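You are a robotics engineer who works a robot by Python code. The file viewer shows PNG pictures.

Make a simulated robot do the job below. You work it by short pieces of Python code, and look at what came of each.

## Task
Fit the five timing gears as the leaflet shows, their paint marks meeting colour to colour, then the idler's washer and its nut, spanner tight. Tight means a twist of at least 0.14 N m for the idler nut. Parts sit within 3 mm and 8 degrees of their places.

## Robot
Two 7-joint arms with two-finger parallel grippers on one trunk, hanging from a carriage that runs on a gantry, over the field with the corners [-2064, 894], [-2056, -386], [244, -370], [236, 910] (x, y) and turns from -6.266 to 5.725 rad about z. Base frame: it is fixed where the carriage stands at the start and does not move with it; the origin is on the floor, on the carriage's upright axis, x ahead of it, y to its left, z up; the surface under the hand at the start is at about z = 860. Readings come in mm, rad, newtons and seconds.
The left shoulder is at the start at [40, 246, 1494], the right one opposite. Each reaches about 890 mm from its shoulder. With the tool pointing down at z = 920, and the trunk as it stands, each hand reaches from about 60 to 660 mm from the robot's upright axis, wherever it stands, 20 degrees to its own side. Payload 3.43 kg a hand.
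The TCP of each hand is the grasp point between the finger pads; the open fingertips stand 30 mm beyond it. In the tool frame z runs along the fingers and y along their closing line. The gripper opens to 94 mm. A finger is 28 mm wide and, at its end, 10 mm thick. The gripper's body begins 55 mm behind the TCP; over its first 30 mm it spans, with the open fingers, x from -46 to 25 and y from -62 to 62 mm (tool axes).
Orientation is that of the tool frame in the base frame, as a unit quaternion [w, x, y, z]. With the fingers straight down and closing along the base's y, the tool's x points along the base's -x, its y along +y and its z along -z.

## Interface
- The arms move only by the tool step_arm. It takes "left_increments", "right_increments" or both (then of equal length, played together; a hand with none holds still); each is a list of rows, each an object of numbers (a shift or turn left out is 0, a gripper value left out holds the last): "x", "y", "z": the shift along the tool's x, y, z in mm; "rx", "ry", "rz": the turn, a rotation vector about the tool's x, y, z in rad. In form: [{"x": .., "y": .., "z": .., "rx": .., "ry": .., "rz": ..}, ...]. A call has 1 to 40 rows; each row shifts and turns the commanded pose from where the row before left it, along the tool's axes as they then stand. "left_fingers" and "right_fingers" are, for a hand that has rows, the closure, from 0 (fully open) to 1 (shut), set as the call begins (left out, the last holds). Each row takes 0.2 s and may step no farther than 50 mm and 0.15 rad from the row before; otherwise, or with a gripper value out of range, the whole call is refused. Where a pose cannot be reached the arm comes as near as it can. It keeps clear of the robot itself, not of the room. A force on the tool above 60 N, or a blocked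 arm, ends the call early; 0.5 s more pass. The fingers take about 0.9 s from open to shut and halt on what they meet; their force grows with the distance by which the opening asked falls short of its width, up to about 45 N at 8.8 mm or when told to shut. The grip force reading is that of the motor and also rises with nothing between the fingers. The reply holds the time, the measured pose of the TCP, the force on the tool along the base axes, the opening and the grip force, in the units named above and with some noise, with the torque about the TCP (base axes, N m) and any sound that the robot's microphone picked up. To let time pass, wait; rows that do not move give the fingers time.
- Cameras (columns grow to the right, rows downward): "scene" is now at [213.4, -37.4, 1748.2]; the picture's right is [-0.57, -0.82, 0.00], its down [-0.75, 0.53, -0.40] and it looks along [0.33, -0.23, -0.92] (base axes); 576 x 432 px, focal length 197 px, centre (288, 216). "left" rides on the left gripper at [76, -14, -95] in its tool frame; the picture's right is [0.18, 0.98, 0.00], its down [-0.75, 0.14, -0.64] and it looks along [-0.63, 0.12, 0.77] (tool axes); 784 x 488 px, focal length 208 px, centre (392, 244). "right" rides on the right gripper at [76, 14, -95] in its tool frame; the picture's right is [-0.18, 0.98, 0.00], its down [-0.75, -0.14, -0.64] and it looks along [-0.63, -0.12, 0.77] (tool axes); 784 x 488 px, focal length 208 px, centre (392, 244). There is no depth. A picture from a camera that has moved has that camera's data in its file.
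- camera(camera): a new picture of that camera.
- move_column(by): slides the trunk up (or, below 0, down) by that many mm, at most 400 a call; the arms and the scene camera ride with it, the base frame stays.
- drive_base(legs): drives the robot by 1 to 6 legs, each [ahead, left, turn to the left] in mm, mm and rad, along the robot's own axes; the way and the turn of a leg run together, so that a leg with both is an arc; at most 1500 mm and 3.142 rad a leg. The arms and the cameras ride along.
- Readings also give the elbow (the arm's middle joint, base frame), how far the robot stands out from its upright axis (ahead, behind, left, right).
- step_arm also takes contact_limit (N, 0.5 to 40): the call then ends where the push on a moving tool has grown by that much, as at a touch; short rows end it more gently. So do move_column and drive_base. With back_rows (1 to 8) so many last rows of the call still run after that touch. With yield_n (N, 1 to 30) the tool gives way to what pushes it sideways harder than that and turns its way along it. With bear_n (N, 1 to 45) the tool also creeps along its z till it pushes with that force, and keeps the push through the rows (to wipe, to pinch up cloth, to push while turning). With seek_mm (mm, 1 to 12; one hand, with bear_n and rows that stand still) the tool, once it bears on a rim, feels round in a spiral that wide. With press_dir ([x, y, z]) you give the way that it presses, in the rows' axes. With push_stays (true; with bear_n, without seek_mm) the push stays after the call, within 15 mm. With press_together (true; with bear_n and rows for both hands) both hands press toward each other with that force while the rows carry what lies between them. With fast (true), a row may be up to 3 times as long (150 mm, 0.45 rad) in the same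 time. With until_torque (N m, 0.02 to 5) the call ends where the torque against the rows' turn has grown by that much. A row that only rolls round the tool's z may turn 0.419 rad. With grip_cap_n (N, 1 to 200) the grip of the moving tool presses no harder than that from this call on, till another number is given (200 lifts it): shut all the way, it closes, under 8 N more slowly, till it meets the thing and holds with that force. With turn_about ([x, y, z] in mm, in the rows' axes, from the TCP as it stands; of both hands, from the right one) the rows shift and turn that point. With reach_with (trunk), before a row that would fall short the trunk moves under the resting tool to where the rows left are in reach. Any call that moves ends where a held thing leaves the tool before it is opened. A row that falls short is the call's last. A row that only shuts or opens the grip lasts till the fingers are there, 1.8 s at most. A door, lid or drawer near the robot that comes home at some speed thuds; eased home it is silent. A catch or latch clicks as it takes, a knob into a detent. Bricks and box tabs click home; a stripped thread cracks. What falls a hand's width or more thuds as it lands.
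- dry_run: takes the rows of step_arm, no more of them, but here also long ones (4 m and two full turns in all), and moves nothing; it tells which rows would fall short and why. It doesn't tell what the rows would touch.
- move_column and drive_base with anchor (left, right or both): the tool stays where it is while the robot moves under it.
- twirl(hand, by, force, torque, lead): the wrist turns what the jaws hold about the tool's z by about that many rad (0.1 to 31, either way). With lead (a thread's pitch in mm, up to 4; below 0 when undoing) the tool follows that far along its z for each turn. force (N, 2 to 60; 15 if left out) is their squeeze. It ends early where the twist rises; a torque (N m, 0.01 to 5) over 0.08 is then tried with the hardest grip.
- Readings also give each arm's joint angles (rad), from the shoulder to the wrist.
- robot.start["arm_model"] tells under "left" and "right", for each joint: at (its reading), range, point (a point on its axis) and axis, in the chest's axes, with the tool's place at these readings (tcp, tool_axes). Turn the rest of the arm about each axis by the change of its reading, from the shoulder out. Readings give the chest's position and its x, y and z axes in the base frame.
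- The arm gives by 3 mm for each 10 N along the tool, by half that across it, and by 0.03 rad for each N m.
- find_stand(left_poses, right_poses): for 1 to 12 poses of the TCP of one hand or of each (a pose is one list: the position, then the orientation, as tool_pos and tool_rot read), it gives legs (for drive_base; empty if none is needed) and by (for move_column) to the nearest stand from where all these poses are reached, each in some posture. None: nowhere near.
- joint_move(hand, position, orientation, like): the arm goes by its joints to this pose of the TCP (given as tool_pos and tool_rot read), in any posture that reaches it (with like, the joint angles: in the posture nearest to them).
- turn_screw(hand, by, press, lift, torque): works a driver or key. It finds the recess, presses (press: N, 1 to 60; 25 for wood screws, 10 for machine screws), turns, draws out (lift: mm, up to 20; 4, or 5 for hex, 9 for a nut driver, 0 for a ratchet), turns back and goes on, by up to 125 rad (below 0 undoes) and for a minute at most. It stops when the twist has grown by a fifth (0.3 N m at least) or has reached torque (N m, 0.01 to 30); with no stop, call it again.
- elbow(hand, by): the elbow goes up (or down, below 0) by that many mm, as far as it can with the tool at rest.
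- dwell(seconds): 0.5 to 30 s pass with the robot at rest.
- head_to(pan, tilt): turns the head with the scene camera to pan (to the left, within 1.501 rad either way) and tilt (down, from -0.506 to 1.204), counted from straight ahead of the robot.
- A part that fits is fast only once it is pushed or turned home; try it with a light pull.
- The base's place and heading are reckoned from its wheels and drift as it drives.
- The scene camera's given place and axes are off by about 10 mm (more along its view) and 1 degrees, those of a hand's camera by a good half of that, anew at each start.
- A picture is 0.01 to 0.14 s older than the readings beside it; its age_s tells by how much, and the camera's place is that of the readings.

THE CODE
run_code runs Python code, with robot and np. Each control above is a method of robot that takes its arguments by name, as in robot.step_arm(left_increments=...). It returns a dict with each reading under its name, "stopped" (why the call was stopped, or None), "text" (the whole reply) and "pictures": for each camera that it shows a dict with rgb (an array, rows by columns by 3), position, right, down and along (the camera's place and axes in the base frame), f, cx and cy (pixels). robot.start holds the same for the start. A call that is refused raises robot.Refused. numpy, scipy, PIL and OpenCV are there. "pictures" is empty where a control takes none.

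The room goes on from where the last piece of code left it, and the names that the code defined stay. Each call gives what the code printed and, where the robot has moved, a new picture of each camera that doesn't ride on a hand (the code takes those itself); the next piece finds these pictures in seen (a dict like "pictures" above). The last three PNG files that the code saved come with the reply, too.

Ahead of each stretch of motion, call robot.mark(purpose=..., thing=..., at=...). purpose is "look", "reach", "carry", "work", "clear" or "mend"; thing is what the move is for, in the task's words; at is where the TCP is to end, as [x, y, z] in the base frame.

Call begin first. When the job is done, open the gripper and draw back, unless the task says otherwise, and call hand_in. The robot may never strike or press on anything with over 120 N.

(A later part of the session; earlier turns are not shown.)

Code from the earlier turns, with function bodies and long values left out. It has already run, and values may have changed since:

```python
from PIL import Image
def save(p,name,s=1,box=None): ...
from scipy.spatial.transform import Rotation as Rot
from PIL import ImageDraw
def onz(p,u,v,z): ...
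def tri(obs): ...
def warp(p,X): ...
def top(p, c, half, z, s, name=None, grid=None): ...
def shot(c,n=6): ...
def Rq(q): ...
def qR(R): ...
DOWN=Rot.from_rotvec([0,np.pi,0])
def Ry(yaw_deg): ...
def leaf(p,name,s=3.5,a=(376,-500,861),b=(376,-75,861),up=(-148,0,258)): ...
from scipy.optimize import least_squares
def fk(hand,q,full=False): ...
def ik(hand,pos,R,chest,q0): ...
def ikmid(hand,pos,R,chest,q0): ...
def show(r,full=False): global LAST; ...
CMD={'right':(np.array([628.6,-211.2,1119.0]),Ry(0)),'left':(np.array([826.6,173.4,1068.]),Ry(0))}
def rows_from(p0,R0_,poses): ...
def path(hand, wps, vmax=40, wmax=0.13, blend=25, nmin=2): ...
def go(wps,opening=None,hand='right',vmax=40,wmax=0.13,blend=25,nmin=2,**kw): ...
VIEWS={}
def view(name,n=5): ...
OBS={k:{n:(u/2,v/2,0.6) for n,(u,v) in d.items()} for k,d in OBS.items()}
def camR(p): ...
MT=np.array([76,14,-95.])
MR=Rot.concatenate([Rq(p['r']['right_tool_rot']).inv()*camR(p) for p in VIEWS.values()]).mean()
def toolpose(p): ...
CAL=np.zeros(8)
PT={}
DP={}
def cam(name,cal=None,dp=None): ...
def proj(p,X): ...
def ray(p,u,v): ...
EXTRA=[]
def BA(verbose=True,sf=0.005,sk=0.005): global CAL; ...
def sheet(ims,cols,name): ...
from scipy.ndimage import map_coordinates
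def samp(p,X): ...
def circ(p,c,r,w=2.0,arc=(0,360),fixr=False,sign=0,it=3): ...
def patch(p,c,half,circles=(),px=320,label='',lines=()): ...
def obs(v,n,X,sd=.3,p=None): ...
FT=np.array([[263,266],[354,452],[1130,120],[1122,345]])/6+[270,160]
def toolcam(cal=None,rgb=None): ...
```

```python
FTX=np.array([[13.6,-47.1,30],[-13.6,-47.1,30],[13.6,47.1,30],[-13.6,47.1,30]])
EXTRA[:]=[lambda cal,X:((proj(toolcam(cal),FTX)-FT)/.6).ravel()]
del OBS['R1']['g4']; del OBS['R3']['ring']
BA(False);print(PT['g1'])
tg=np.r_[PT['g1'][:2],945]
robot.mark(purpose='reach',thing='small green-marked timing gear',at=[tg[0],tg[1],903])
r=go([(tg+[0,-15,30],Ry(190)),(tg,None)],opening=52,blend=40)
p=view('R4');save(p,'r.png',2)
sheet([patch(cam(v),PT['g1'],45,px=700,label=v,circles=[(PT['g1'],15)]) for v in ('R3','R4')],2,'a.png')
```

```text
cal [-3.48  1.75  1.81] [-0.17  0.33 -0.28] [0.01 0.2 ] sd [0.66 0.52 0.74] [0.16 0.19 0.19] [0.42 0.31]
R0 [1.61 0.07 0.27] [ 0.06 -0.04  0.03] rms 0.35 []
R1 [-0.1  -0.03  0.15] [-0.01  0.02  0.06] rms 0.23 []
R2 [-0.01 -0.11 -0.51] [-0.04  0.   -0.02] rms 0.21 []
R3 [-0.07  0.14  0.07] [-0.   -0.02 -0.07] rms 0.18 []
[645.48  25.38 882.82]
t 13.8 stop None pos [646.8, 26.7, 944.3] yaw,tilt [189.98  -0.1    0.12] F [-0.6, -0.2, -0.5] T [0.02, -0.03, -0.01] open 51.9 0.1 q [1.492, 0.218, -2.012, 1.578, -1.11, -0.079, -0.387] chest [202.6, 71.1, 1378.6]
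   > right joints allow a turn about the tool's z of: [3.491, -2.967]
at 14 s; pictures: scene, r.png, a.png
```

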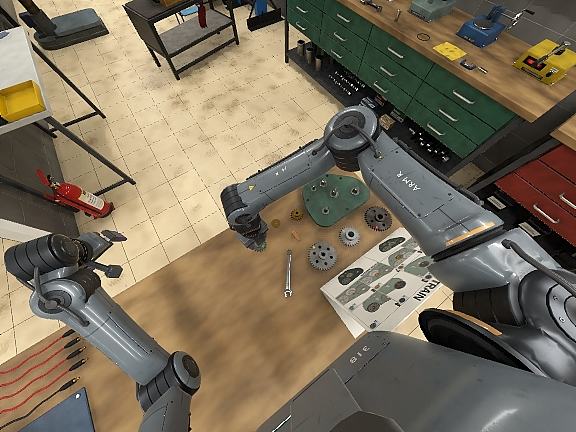

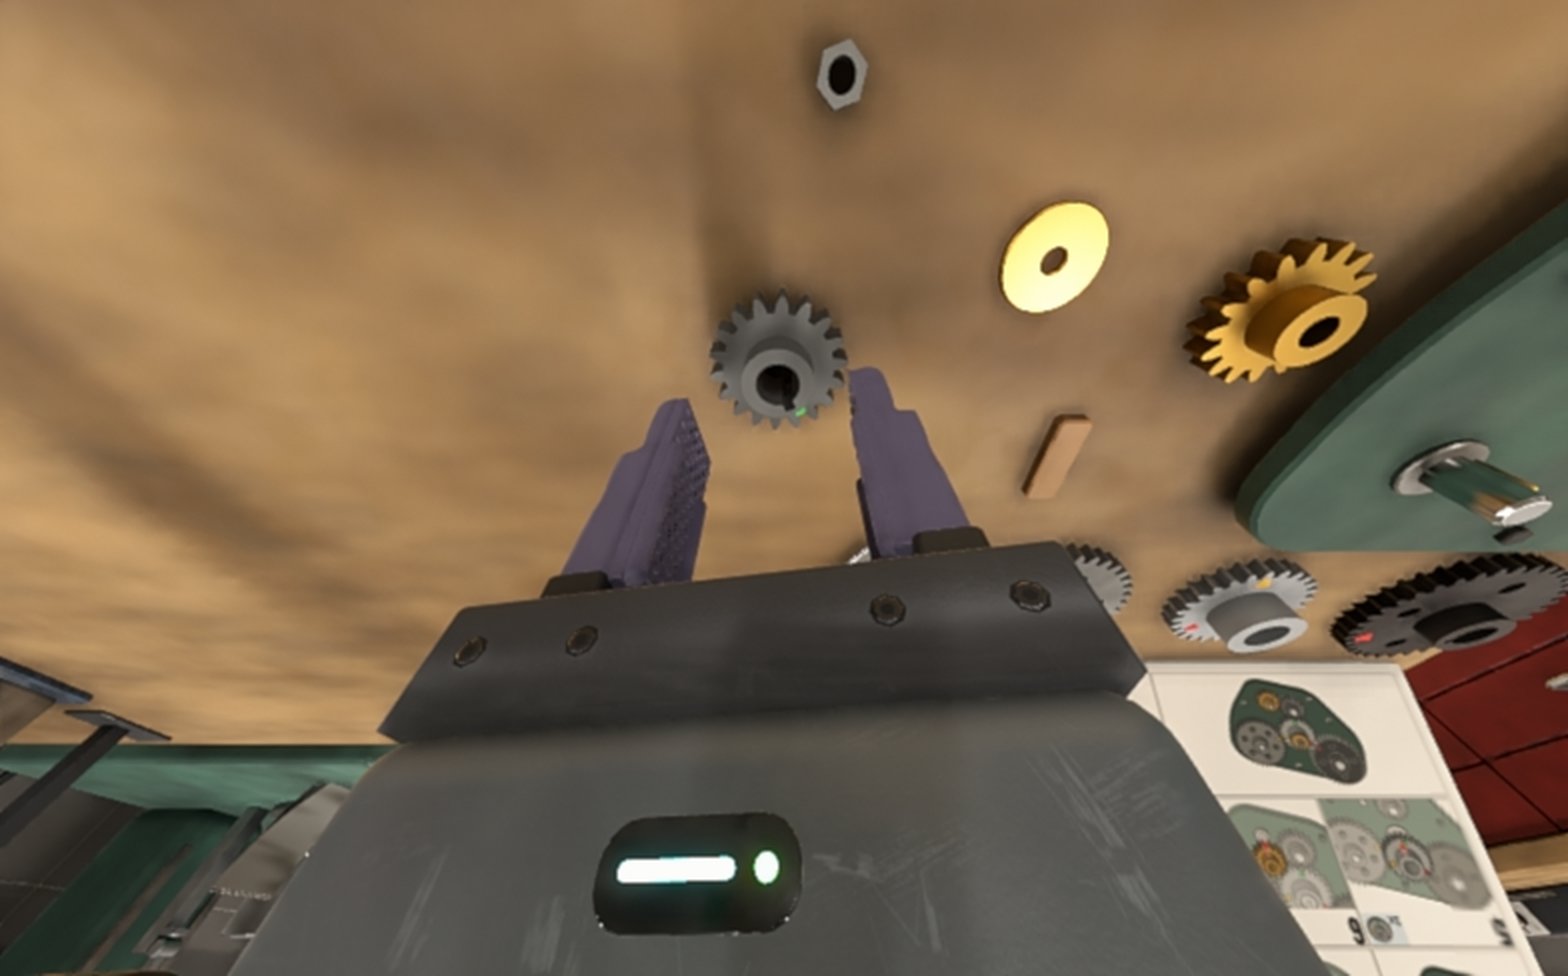

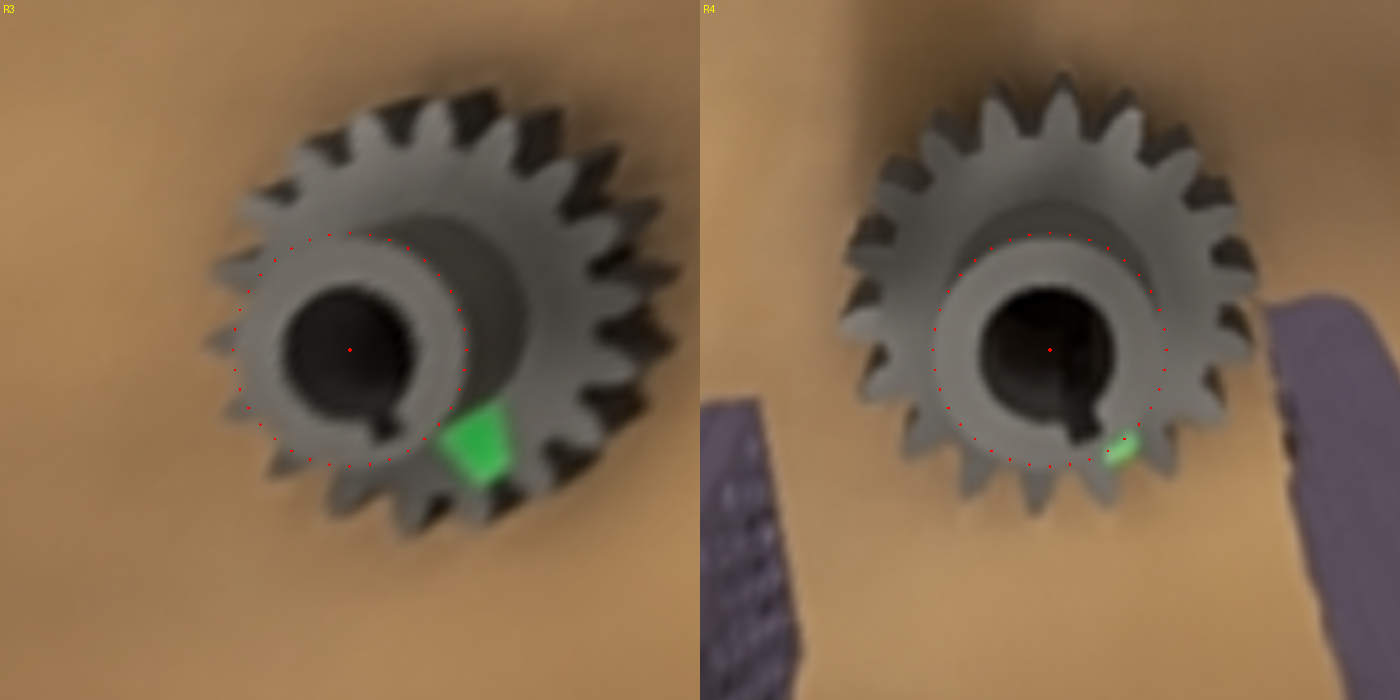

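```python
RAD=dict(g1=(8.7,1),g5=(5.5,1),n=(4,1),w=(18,0),g3=(7.5,1),g4=(12,1),g2=(10.5,1))
def auto(v,names,ims=None,sd=.25,w=2.0):
    p=cam(v)
    for n in names:
        r0,sg=RAD[n];c,r=circ(p,PT[n],r0,w=w,sign=sg);obs(v,n,c,sd,p)
        if ims is not None: ims.append(patch(p,c,max(r*1.6,12),[(c,r)],px=230,label=f'{v} {n} r={r:.2f} d={np.round((c-PT[n])[:2],1)}'))
ims=[]
auto('R0',['g1','g5','g3','g4','g2'],ims,.35);auto('R1',['g1','g5','n','w','g2'],ims);auto('R2',['g1','g5','n','w'],ims);auto('R3',['g1','g5','n','w','g3','g4'],ims);auto('R4',['g1','g5','n','w','g4','g2'],ims,w=3)
sheet(ims,7,'a.png');BA()
```

```text
cal [-3.65  2.    1.87] [-0.15  0.26 -0.38] [-0.12  0.01] sd [0.58 0.41 0.65] [0.11 0.14 0.15] [0.32 0.12]
R0 [0.37 0.27 0.02] [ 0.01 -0.02 -0.02] rms 0.37 [('ring', np.float64(0.9))]
R1 [-0.08  0.18  0.47] [0.01 0.01 0.06] rms 0.18 []
R2 [-0.04 -0.07 -0.51] [-0.01  0.01 -0.05] rms 0.22 []
R3 [ 0.05  0.04 -0.14] [ 0.04 -0.01 -0.02] rms 0.11 []
R4 [ 0.03 -0.18  0.16] [-0.04  0.02  0.03] rms 0.04 []
b1 [ 561.6  -357.68  886.66] [0.97 1.62 3.06]
b2 [ 688.51 -245.02  887.12] [0.66 0.68 1.37]
b3 [ 694.69 -430.61  887.51] [1.16 1.49 1.52]
b4 [ 739.32 -390.77  887.48] [1.1  1.69 1.85]
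c1 [ 715.04 -348.13  886.84] [0.94 1.16 1.55]
c2 [ 606.97 -438.56  887.66] [1.16 1.66 1.65]
c4 [ 649.45 -356.04  887.99] [0.92 1.15 1.5 ]
c5 [ 717.32 -296.61  887.54] [0.8  0.94 1.54]
g1 [645.35  25.46 883.9 ] [0.66 0.64 1.01]
g2 [ 460.55 -447.86  883.94] [1.29 1.42 1.53]
g3 [ 468.78 -156.37  884.12] [0.94 0.81 1.28]
g4 [ 469.64 -294.5   889.79] [0.99 1.03 1.2 ]
g5 [ 666.26 -173.14  883.81] [0.5  0.49 1.02]
n [735.09   6.03 867.8 ] [0.62 0.7  1.13]
ring [551.46 -55.24 865.22] [0.74 1.49 3.54]
s2 [ 606.6  -439.87  915.29] [1.15 1.59 1.47]
s4 [ 649.3  -355.98  938.17] [0.91 1.03 1.18]
s5 [ 717.1  -296.74  915.07] [0.81 0.87 1.32]
t4 [ 649.4  -356.67  919.28] [0.91 1.08 1.29]
tc [ 781.61 -522.41  855.34] [3.32 3.94 4.83]
w [685.1  -79.34 861.52] [0.48 0.51 1.06]
at 14 s; pictures: a.png
```

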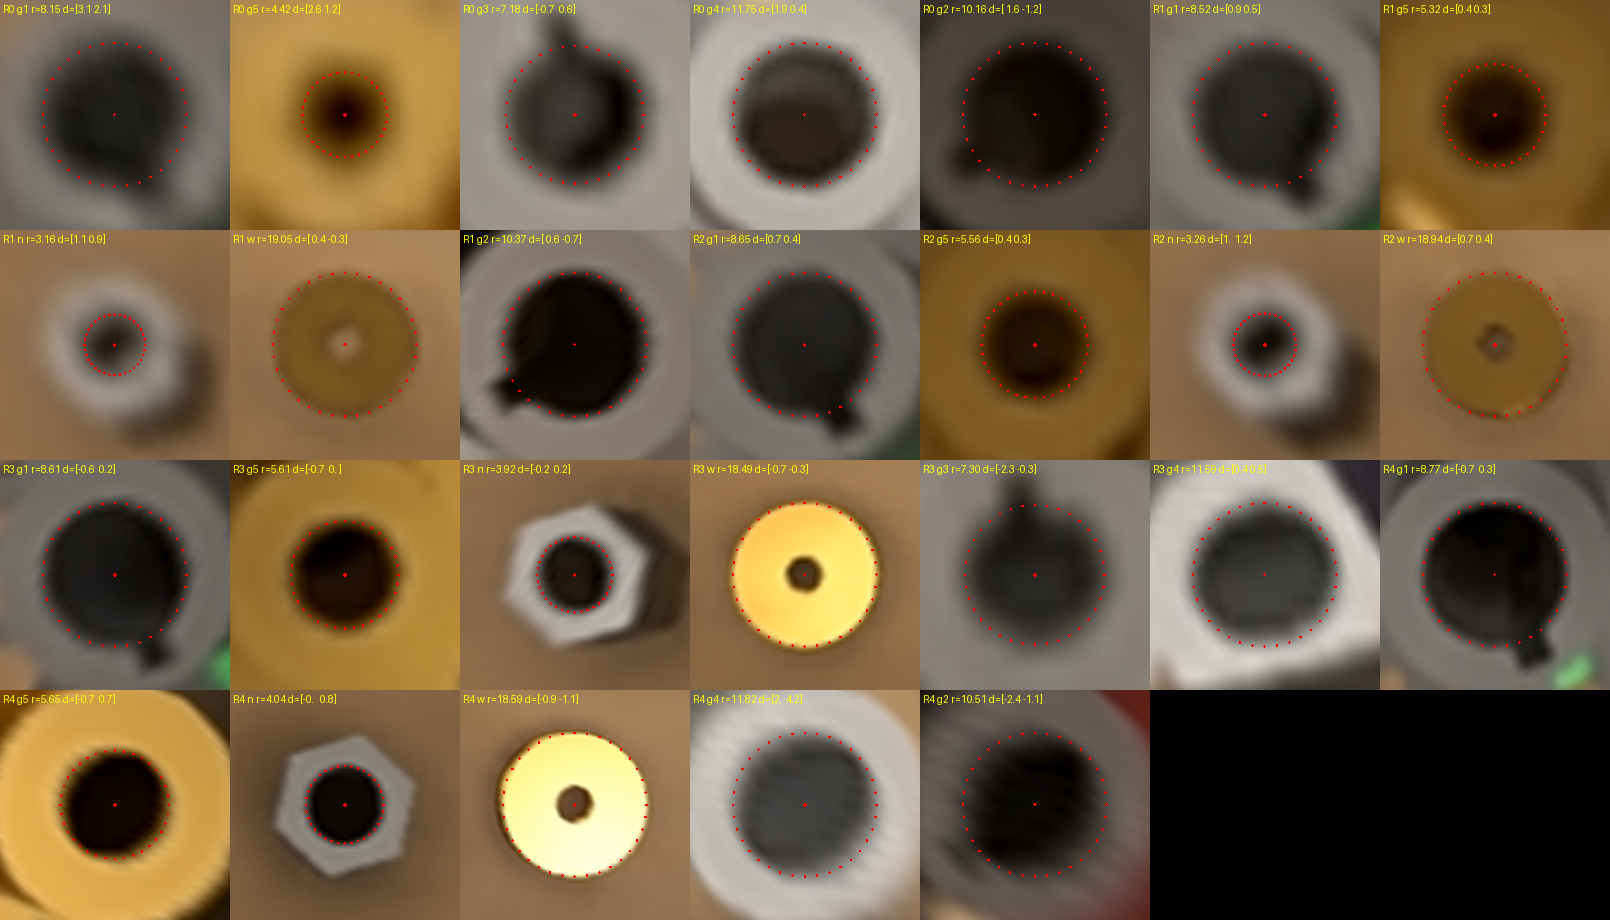

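```python
def polar(p,c,r0,r1,s=8,W=1440):
    a=np.radians((np.arange(W)+.5)*360/W);rr=r1-(np.arange(int((r1-r0)*s))+.5)/s
    X=np.array(c)+np.stack([np.cos(a),np.sin(a),0*a],1)[None]*rr[:,None,None]
    im=Image.fromarray(warp(p,X));d=ImageDraw.Draw(im)
    for k in range(0,360,10): d.line([(k*W/360,0),(k*W/360,6)],fill='cyan');d.text((k*W/360+2,5),str(k),fill='cyan')
    for r in range(int(np.ceil(r0/5)*5),int(r1),5):
        for k in range(0,360,10): d.point((k*W/360,(r1-r)*s),fill='red')
        d.text((0,(r1-r)*s-5),str(r),fill='red')
    return im
c=np.r_[PT['g1'][:2],870];c5=np.r_[PT['g5'][:2],870]
sheet([polar(cam(v),c,12,34) for v in ('R2','R3','R4')]+[polar(cam('R4'),PT['g1'],4,20)]+[polar(cam(v),c5,10,32) for v in ('R2','R3','R4')],1,'a.png')
```

```text
at 14 s; pictures: a.png
```

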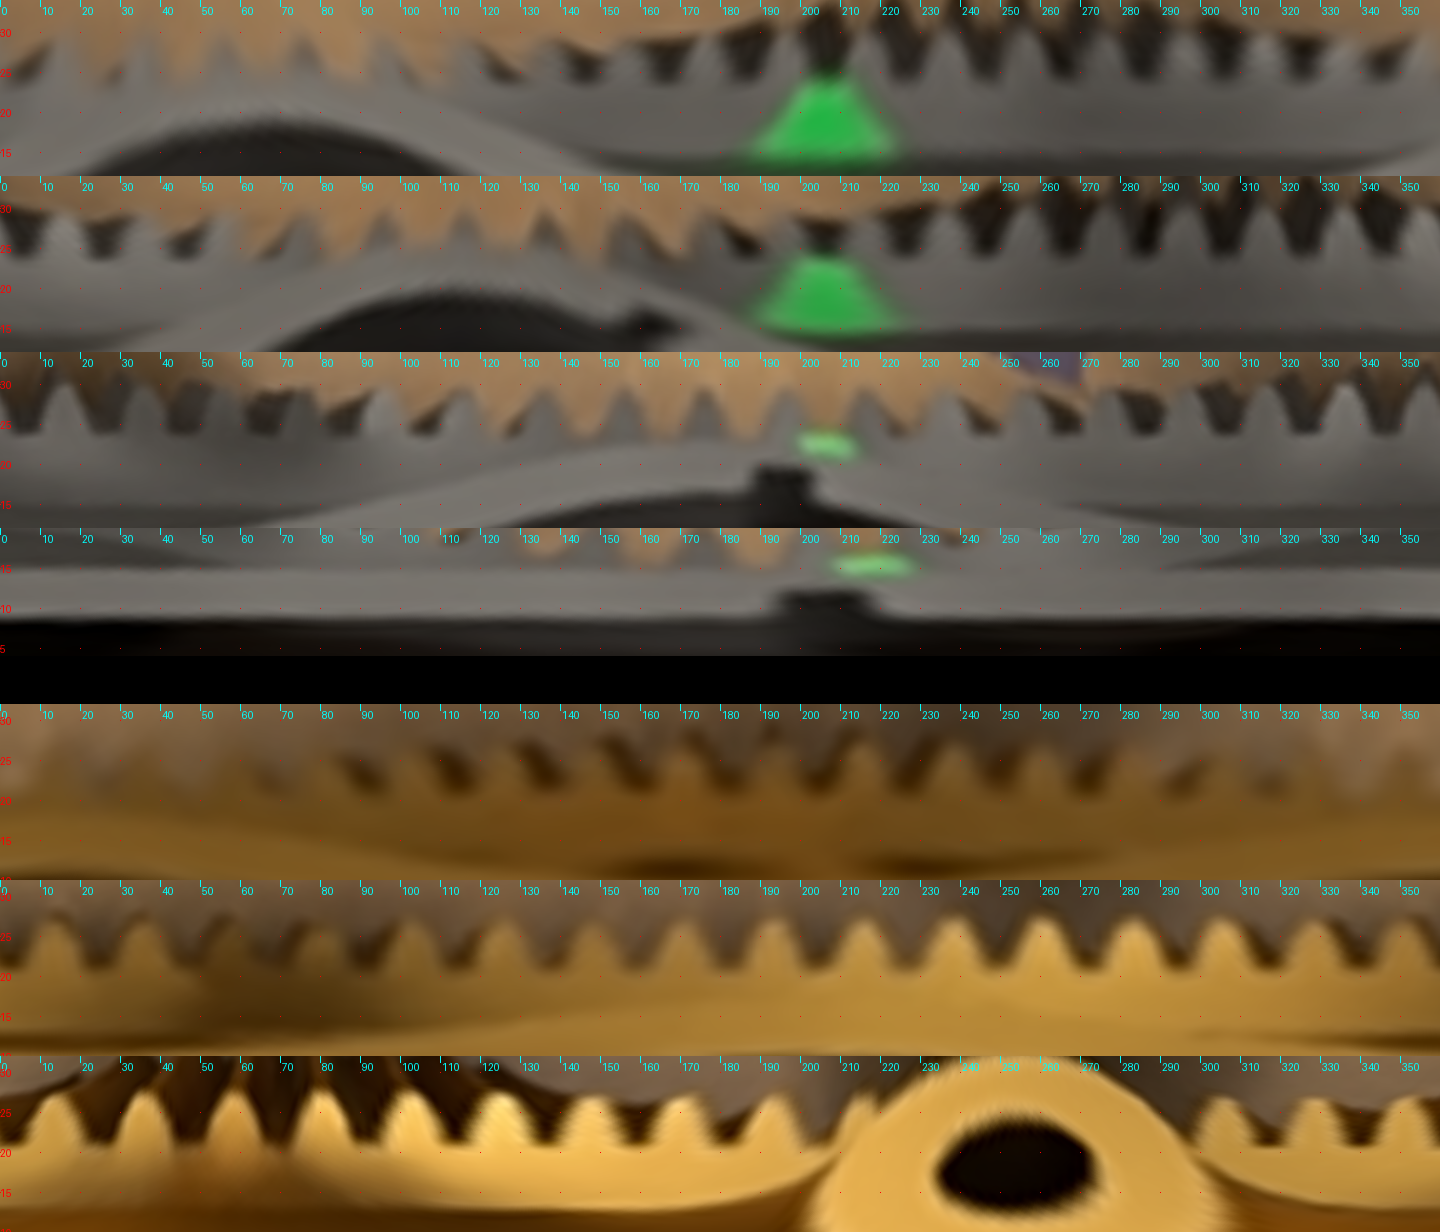

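```python
def yawof(R): return (R*DOWN.inv()).as_euler('zyx',degrees=True)*[1,1,1]%[360,1e9,1e9] if False else np.r_[(R*DOWN.inv()).as_euler('zyx',degrees=True)[0]%360,(R*DOWN.inv()).as_euler('zyx',degrees=True)[1:]]
for v in ('R3','R4'): print(v,cam(v)['tcp']-VIEWS[v]['cmd'][0],yawof(cam(v)['R']))
off=np.mean([cam(v)['tcp']-VIEWS[v]['cmd'][0] for v in ('R4',)],0)
CMD['right']=(CMD['right'][0]+off,CMD['right'][1])
def grip(opening,n=1,**kw):
    r=robot.step_arm(right_increments=[{'x':0}]*n,right_fingers=float(np.clip(1-opening/94,0,1)),**kw);show(r);return r
tg=np.r_[PT['g1'][:2],902.3]
r=go([(tg,None)],vmax=20)
p=view('R5')
if not r['stopped']:
    r=grip(0)
    p=view('R6')
    sheet([patch(cam(v),PT['g1'],45,px=700,label=v,circles=[(PT['g1'],15)]) for v in ('R5','R6')],2,'a.png');save(p,'r.png',2)
```

```text
R3 [ 1.1   0.44 -0.06] [194.88   0.03  -0.07]
R4 [ 1.53  0.72 -0.59] [189.93  -0.13   0.22]
t 15.0 stop None pos [644.8, 24.3, 903.0] yaw,tilt [189.98  -0.1    0.12] F [0.5, -0.8, -0.1] T [0.01, 0.04, 0.02] open 51.9 0.1 q [1.417, 0.194, -2.049, 1.496, -1.049, -0.113, -0.436] chest [202.7, 71.2, 1378.6]
   > right joints allow a turn about the tool's z of: [3.665, -2.793]
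t 16.2 stop None pos [644.7, 24.3, 902.8] yaw,tilt [189.98  -0.1    0.12] F [-0.3, 0.0, 0.8] T [-0.03, 0.01, -0.01] open 29.0 44.8 q [1.415, 0.194, -2.051, 1.496, -1.049, -0.115, -0.436] chest [202.6, 71.2, 1378.6]
   > left_mean force: [-0.06, -0.13, -0.13]
   > right_mean force: [0.0, -0.04, -0.22]
   > right joints allow a turn about the tool's z of: [3.665, -2.793]
at 16 s; pictures: scene, a.png, r.png
```

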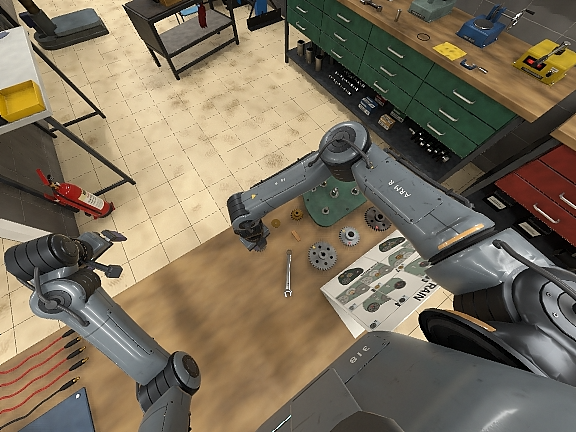

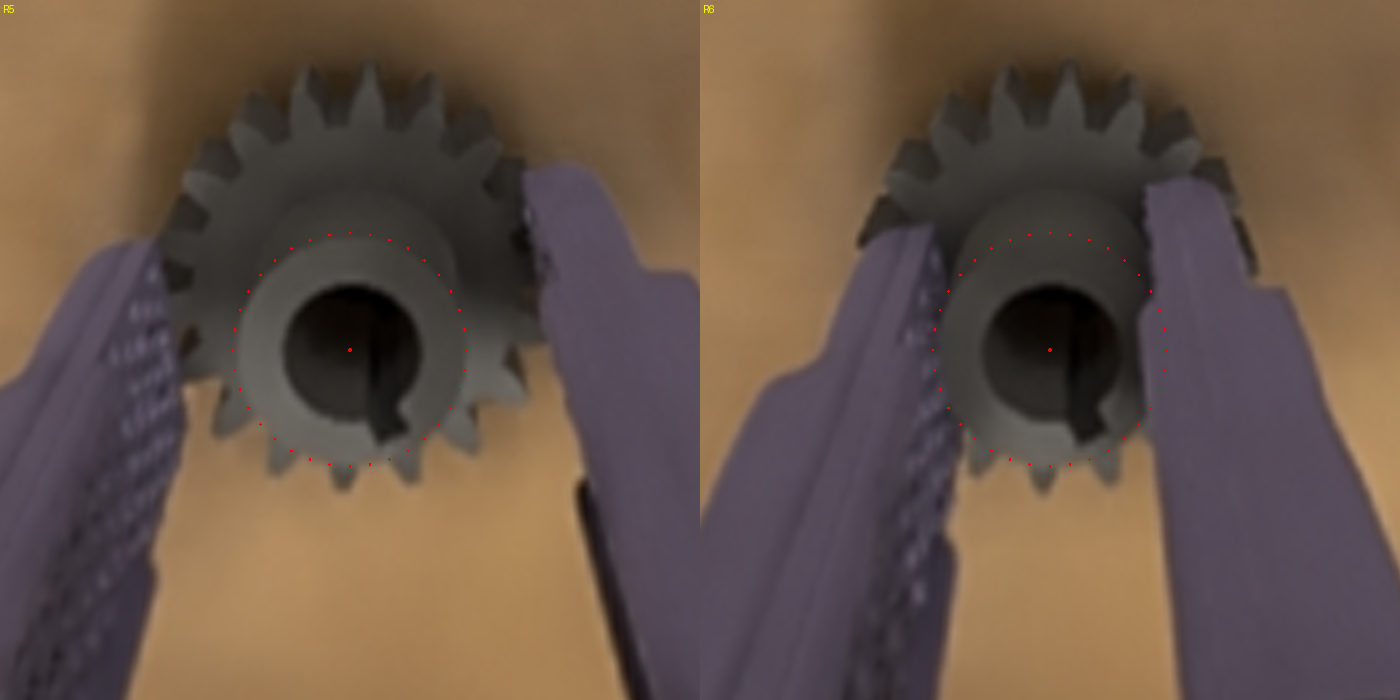

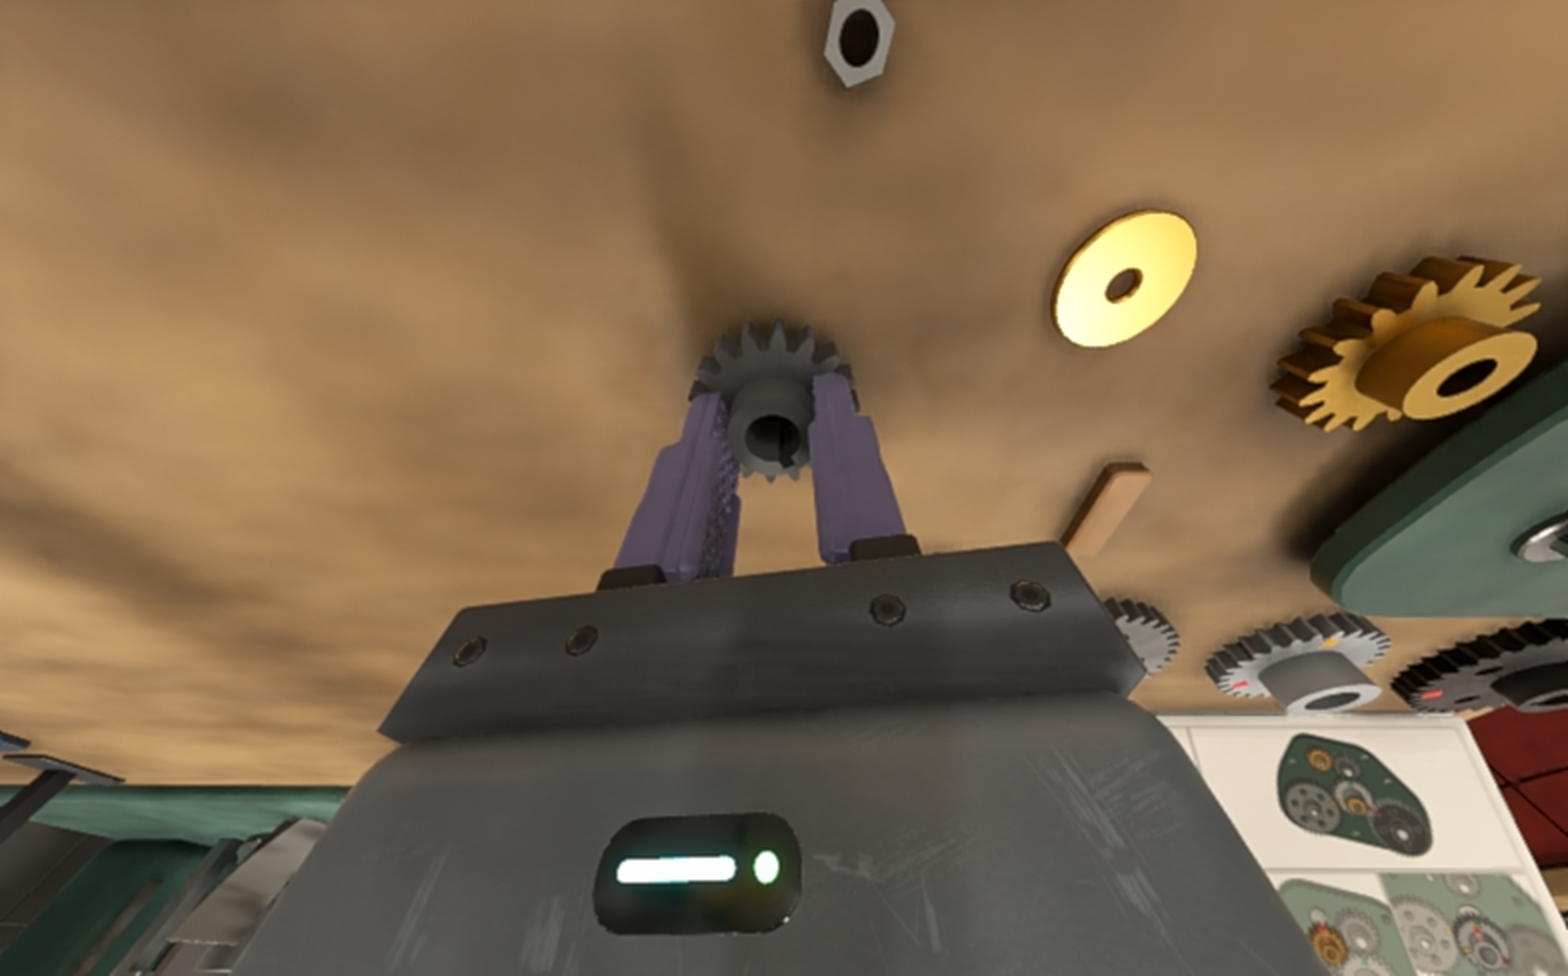

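```python
def ang(a,b): d=PT[b]-PT[a];return np.degrees(np.arctan2(d[1],d[0]))%360
print(ang('c1','c4'))
yaw=190-(206-ang('c1','c4'))
tg=np.r_[PT['c1'][:2],972]
robot.mark(purpose='carry',thing='small green-marked timing gear',at=[tg[0],tg[1],930])
p0=CMD['right'][0]
r=go([(np.r_[p0[:2],950],None),(np.r_[690,-200,990],Ry((190+2*yaw)/3)),(tg+[0,0,18],Ry(yaw)),(tg,None)],blend=30)
p=view('R7');save(p,'r.png',2)
top(cam('R7'),(680,-345),(100,125),887.5,6,'a.png',10)
```

```text
186.88041459302266
t 19.2 stop None pos [714.1, -348.3, 970.7] yaw,tilt [170.71  -0.22  -0.13] F [-0.2, 0.9, -2.1] T [0.02, -0.04, 0.02] open 29.0 45.3 q [1.616, 0.906, -2.138, 1.414, -1.047, 0.103, -0.88] chest [202.7, 71.5, 1382.3]
   > right joints allow a turn about the tool's z of: [4.014, -2.269]
at 19 s; pictures: scene, r.png, a.png
```

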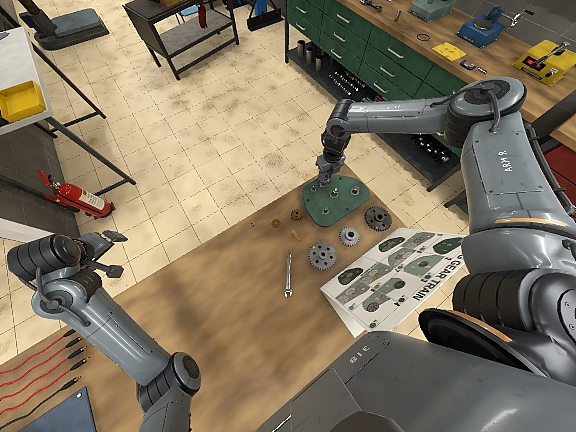

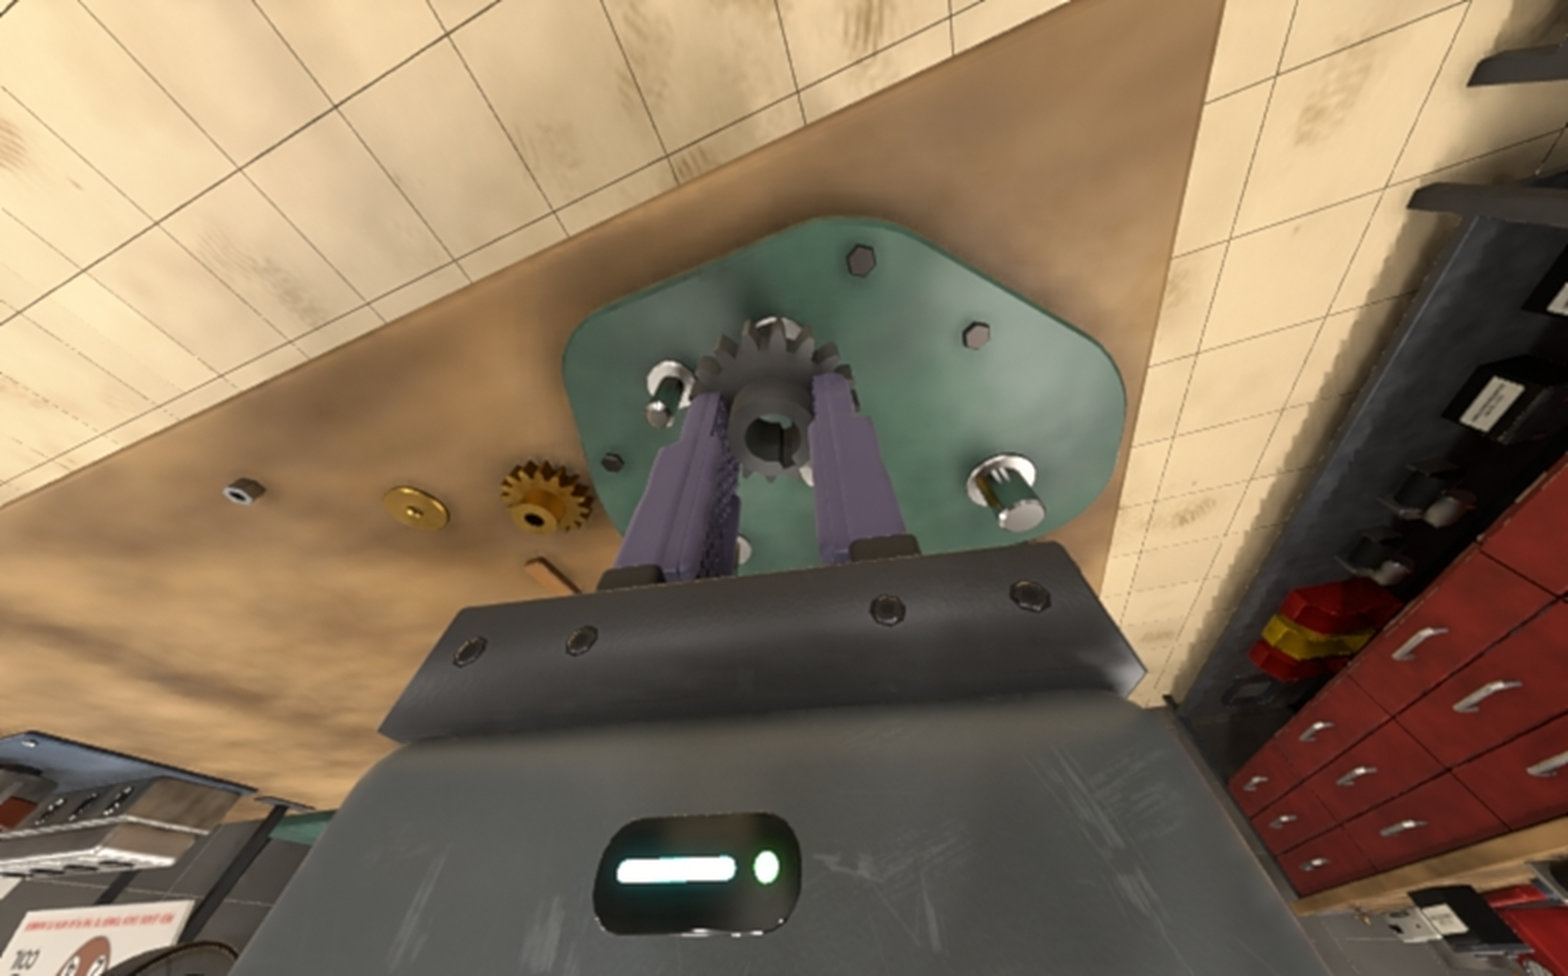

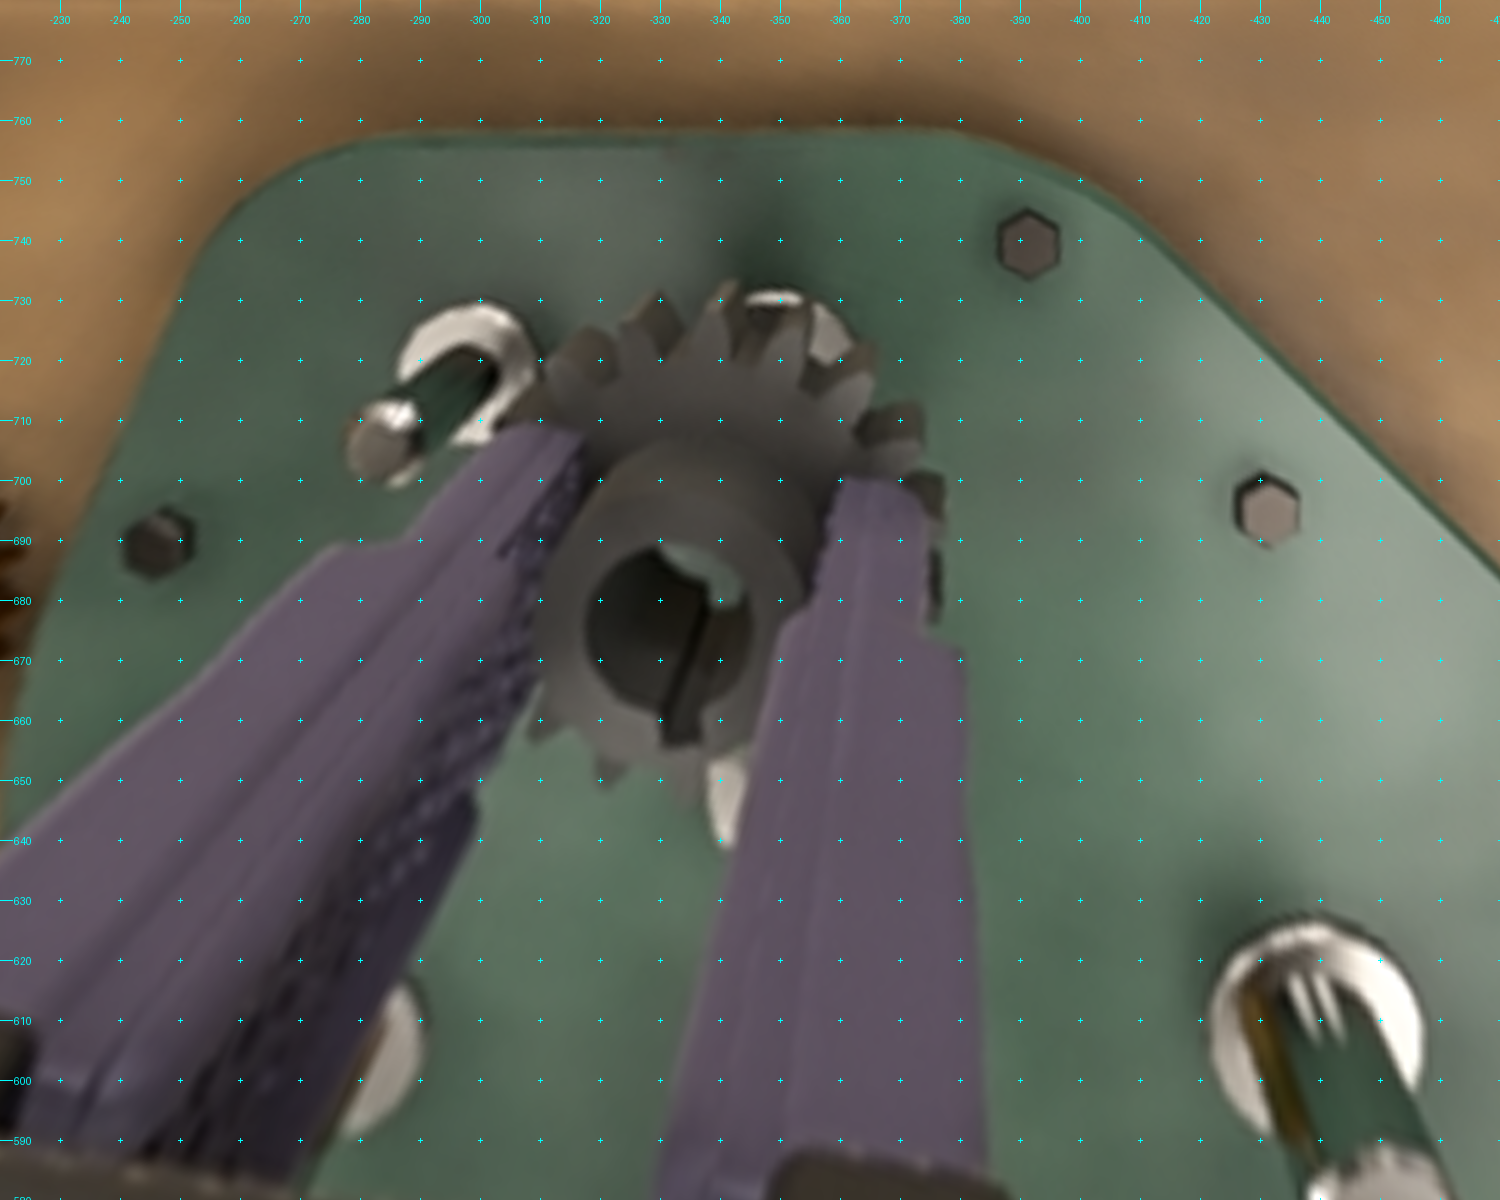

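```python
for n,(a,b) in dict(b4=(1029,247),b3=(1270,515),b2=(156,546),c5=(467,374),s5=(380,452),c2=(1318,1037)).items(): obs('R7',n,[780-b/6,-220-a/6,887.5])
ims=[];auto('R7',['g5','n'],ims,.4);auto('R5',['g1','g5','n','w'],ims)
EXTRA[1:]=[lambda cal,X:np.r_[(X['c5']-X['s5'])[:2],(X['c2']-X['s2'])[:2],(X['c4']-X['s4'])[:2],(X['c4']-X['t4'])[:2]]/.1,
           lambda cal,X:np.array([X[a][2]-X[b][2] for a,b in [('b1','b2'),('b2','b3'),('b3','b4'),('c1','c2'),('c2','c4'),('c4','c5'),('s2','s5')]])/.1]
BA()
RR=dict(b2=5.5,b3=5.5,b4=5.5,c5=11.5,s5=4.5,c2=17.5,s2=9,c1=15.5,c4=19.5,t4=11,s4=3.5,c3=14,s3=6,b1=5.5)
for v,ns in (('R7',['b2','b3','b4','c5','s5','c2','s2','c1']),('R3',['c1','c4','c2','c5']),('R2',['c1','c4','c2','c5']),('R1',['c1','c4','c2','c5'])):
    for n in ns: ims.append(patch(cam(v),PT[n],max(12,RR[n]*1.5),[(PT[n],RR[n])],px=230,label=v+n))
sheet(ims,7,'a.png')
tc=toolcam(rgb=VIEWS['R7']['rgb']);zt=cam('R5')['tcp'][2]-PT['g1'][2]
c,rr=circ(tc,[0,0,zt],8.7,sign=1);print('in hand',c,rr)
p=cam('R7');print('tcp',p['tcp'],yawof(p['R']),'cmd',CMD['right'][0],'bore bottom',p['tcp']+p['R'].apply(c+[0,0,24]))
```

```text
cal [-3.53  2.04  1.82] [-0.17  0.25 -0.37] [-0.15  0.04] sd [0.51 0.34 0.6 ] [0.1 0.1 0.1] [0.26 0.08]
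R0 [0.14 0.26 0.  ] [ 0.02 -0.01 -0.05] rms 0.38 [('ring', np.float64(1.0))]
R1 [-0.18  0.16  0.53] [0.01 0.03 0.02] rms 0.19 []
R2 [-0.21 -0.15 -0.41] [ 0.    0.03 -0.11] rms 0.28 []
R3 [-0.01 -0.16 -0.16] [ 0.06 -0.01 -0.03] rms 0.18 []
R4 [-0.05 -0.38  0.14] [-0.02  0.02  0.02] rms 0.02 []
R7 [0.17 0.39 0.03] [0.   0.03 0.08] rms 0.23 []
R5 [ 0.27  0.11 -0.11] [-0.01  0.01  0.04] rms 0.03 []
b1 [ 561.17 -357.6   887.07] [0.68 0.69 0.79]
b2 [ 688.51 -245.14  887.07] [0.46 0.45 0.79]
b3 [ 694.32 -431.34  887.08] [0.72 0.73 0.79]
b4 [ 739.06 -391.14  887.09] [0.65 0.65 0.79]
c1 [ 714.85 -348.41  886.65] [0.6  0.64 0.79]
c2 [ 606.38 -439.87  886.66] [0.75 0.78 0.78]
c4 [ 649.1  -356.93  886.68] [0.59 0.61 0.78]
c5 [ 717.12 -297.08  886.68] [0.51 0.49 0.78]
g1 [645.39  25.32 884.1 ] [0.54 0.49 0.75]
g2 [ 460.18 -447.98  883.77] [0.9  1.03 1.22]
g3 [ 468.61 -156.39  884.2 ] [0.81 0.64 1.09]
g4 [ 469.41 -294.61  889.77] [0.77 0.76 0.95]
g5 [ 666.14 -173.25  883.79] [0.4  0.38 0.73]
n [735.04   5.84 868.05] [0.5  0.51 0.82]
ring [551.42 -55.22 865.27] [0.65 1.45 3.46]
s2 [ 606.36 -439.9   915.1 ] [0.75 0.78 0.75]
s4 [ 649.08 -356.92  937.31] [0.59 0.62 0.81]
s5 [ 717.04 -297.08  915.07] [0.51 0.49 0.75]
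t4 [ 649.11 -356.94  919.11] [0.59 0.62 0.85]
tc [ 781.02 -522.67  855.64] [3.1  3.75 4.72]
w [685.08 -79.45 861.68] [0.4  0.41 0.76]
in hand [ 0.28 -0.24 18.71] 8.946964272241004
tcp [ 713.98 -347.51  970.99] [170.6   -0.2    0.05] cmd [ 715.04 -348.13  972.  ] bore bottom [ 714.45 -347.28  928.28]
at 19 s; pictures: a.png
```

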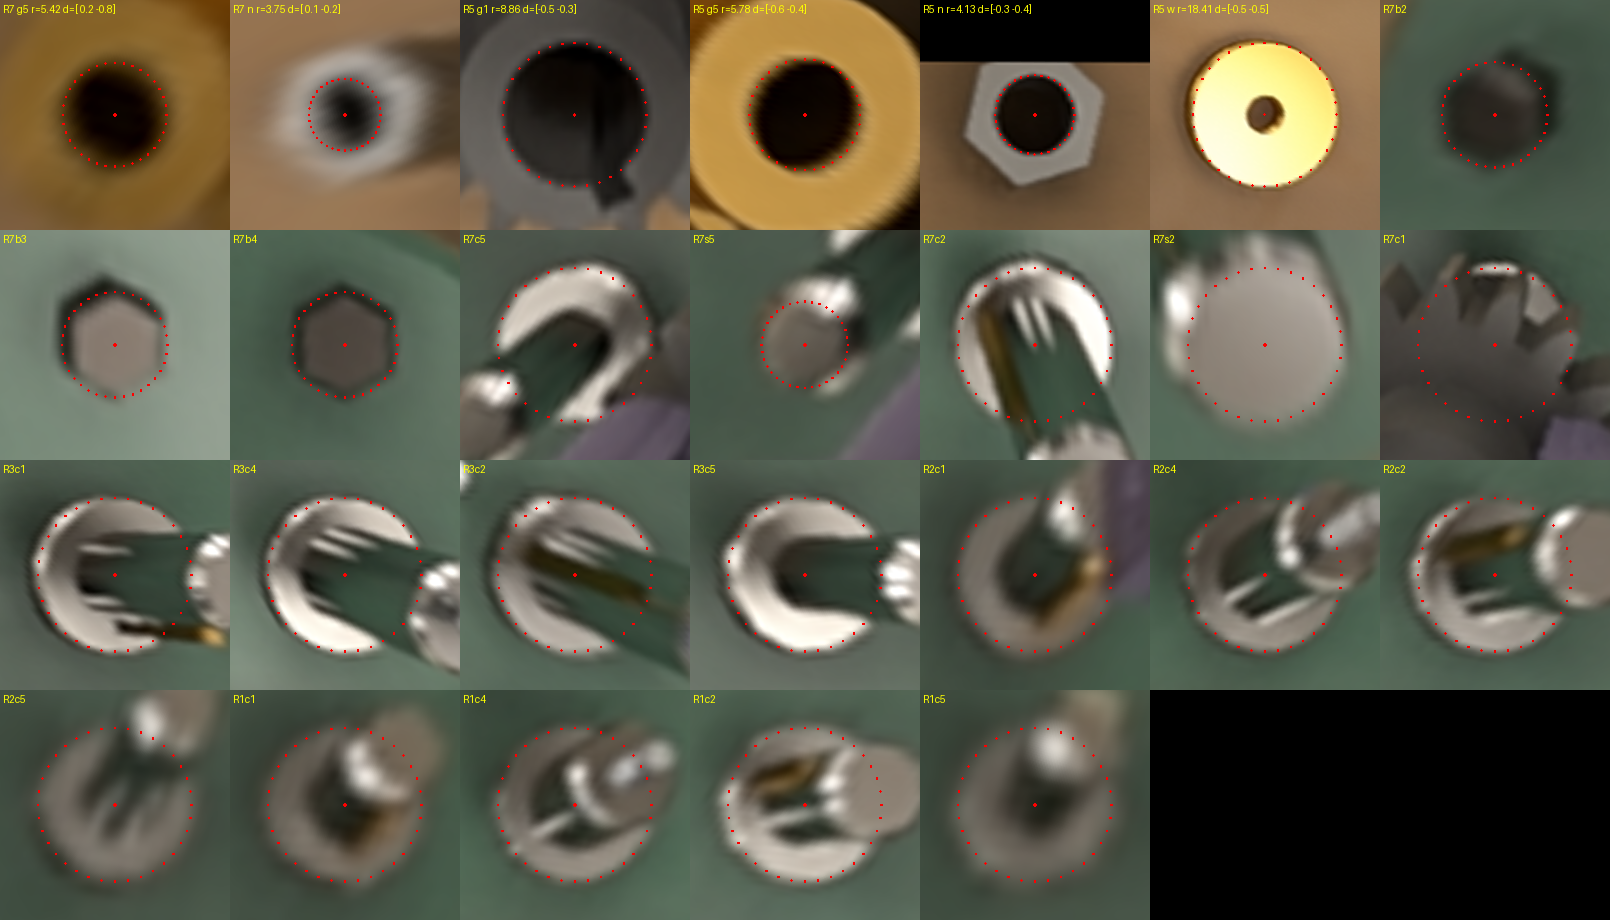

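```python
def sync(v):
    p=cam(v);CMD['right']=(p['tcp'].copy(),p['R'])
sync('R7')
yaw=190-(206-ang('c1','c4'));Rt=Ry(yaw)
xy=(PT['c1']-Rt.apply(c))[:2]
r=go([(np.r_[xy,962],Rt),(np.r_[xy,927.5],None)],vmax=5,blend=3,contact_limit=6)
p=view('R8');save(p,'r.png',4,(250,100,550,300))
```

```text
t 22.1 stop stopped in row 11 (right hand): the force on the tool changed by as much as was asked; the commanded pose now lies on the row's line, as far along as the tool got pos [713.4, -349.4, 932.7] yaw,tilt [171.85   0.1    0.24] F [0.5, 1.6, -2.9] T [0.06, -0.05, -0.01] open 29.0 44.7 q [1.527, 0.864, -2.142, 1.328, -0.976, 0.113, -0.918] chest [202.8, 71.5, 1382.3]
   > right joints allow a turn about the tool's z of: [4.189, -2.269]
   > stopped in row 11 (right hand): the force on the tool changed by as much as was asked; the commanded pose now lies on the row's line, as far along as the tool got
at 22 s; pictures: scene, r.png
```

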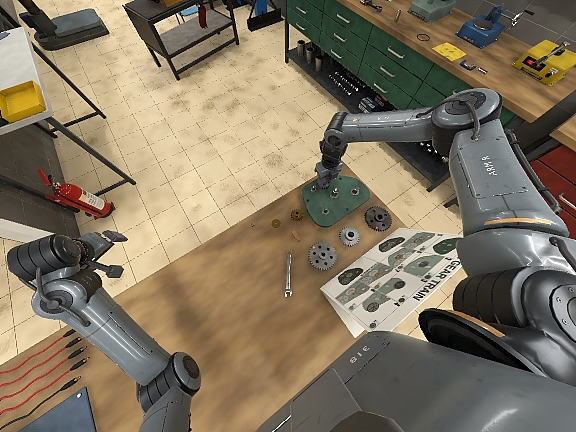

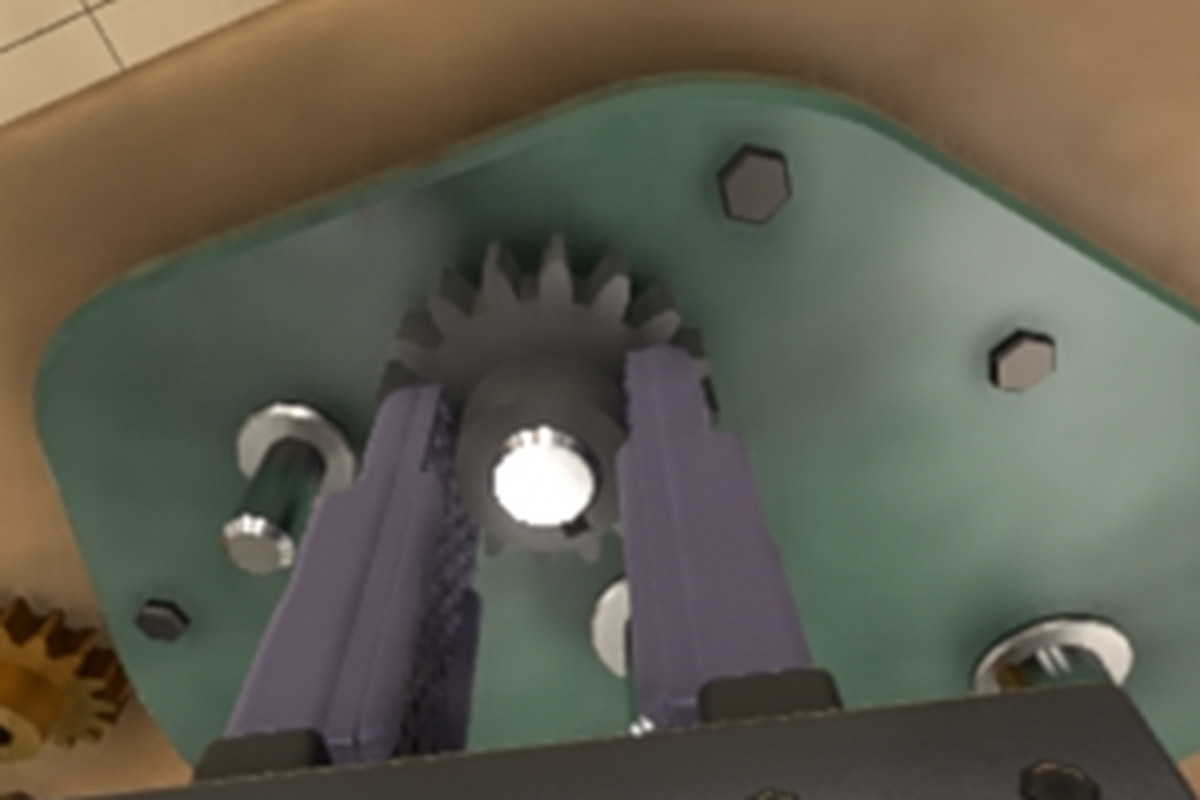

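```python
robot.mark(purpose='work',thing='small green-marked timing gear',at=[714,-349,929.5])
r=go([(CMD['right'][0]+[0.3,0.3,-6.5],None)],vmax=1.5,contact_limit=10)
p=view('R9');save(p,'r.png',4,(250,100,550,300))
```

```text
t 23.6 stop stopped in row 5 (right hand): the force on the tool changed by as much as was asked; the commanded pose now lies on the row's line, as far along as the tool got pos [713.4, -349.3, 932.7] yaw,tilt [171.62   0.22   0.13] F [1.0, 0.3, -1.7] T [0.0, 0.0, 0.01] open 29.0 45.1 q [1.525, 0.862, -2.14, 1.328, -0.977, 0.112, -0.918] chest [202.8, 71.4, 1382.3]
   > right joints allow a turn about the tool's z of: [4.189, -2.269]
   > stopped in row 5 (right hand): the force on the tool changed by as much as was asked; the commanded pose now lies on the row's line, as far along as the tool got
at 24 s; pictures: scene, r.png
```

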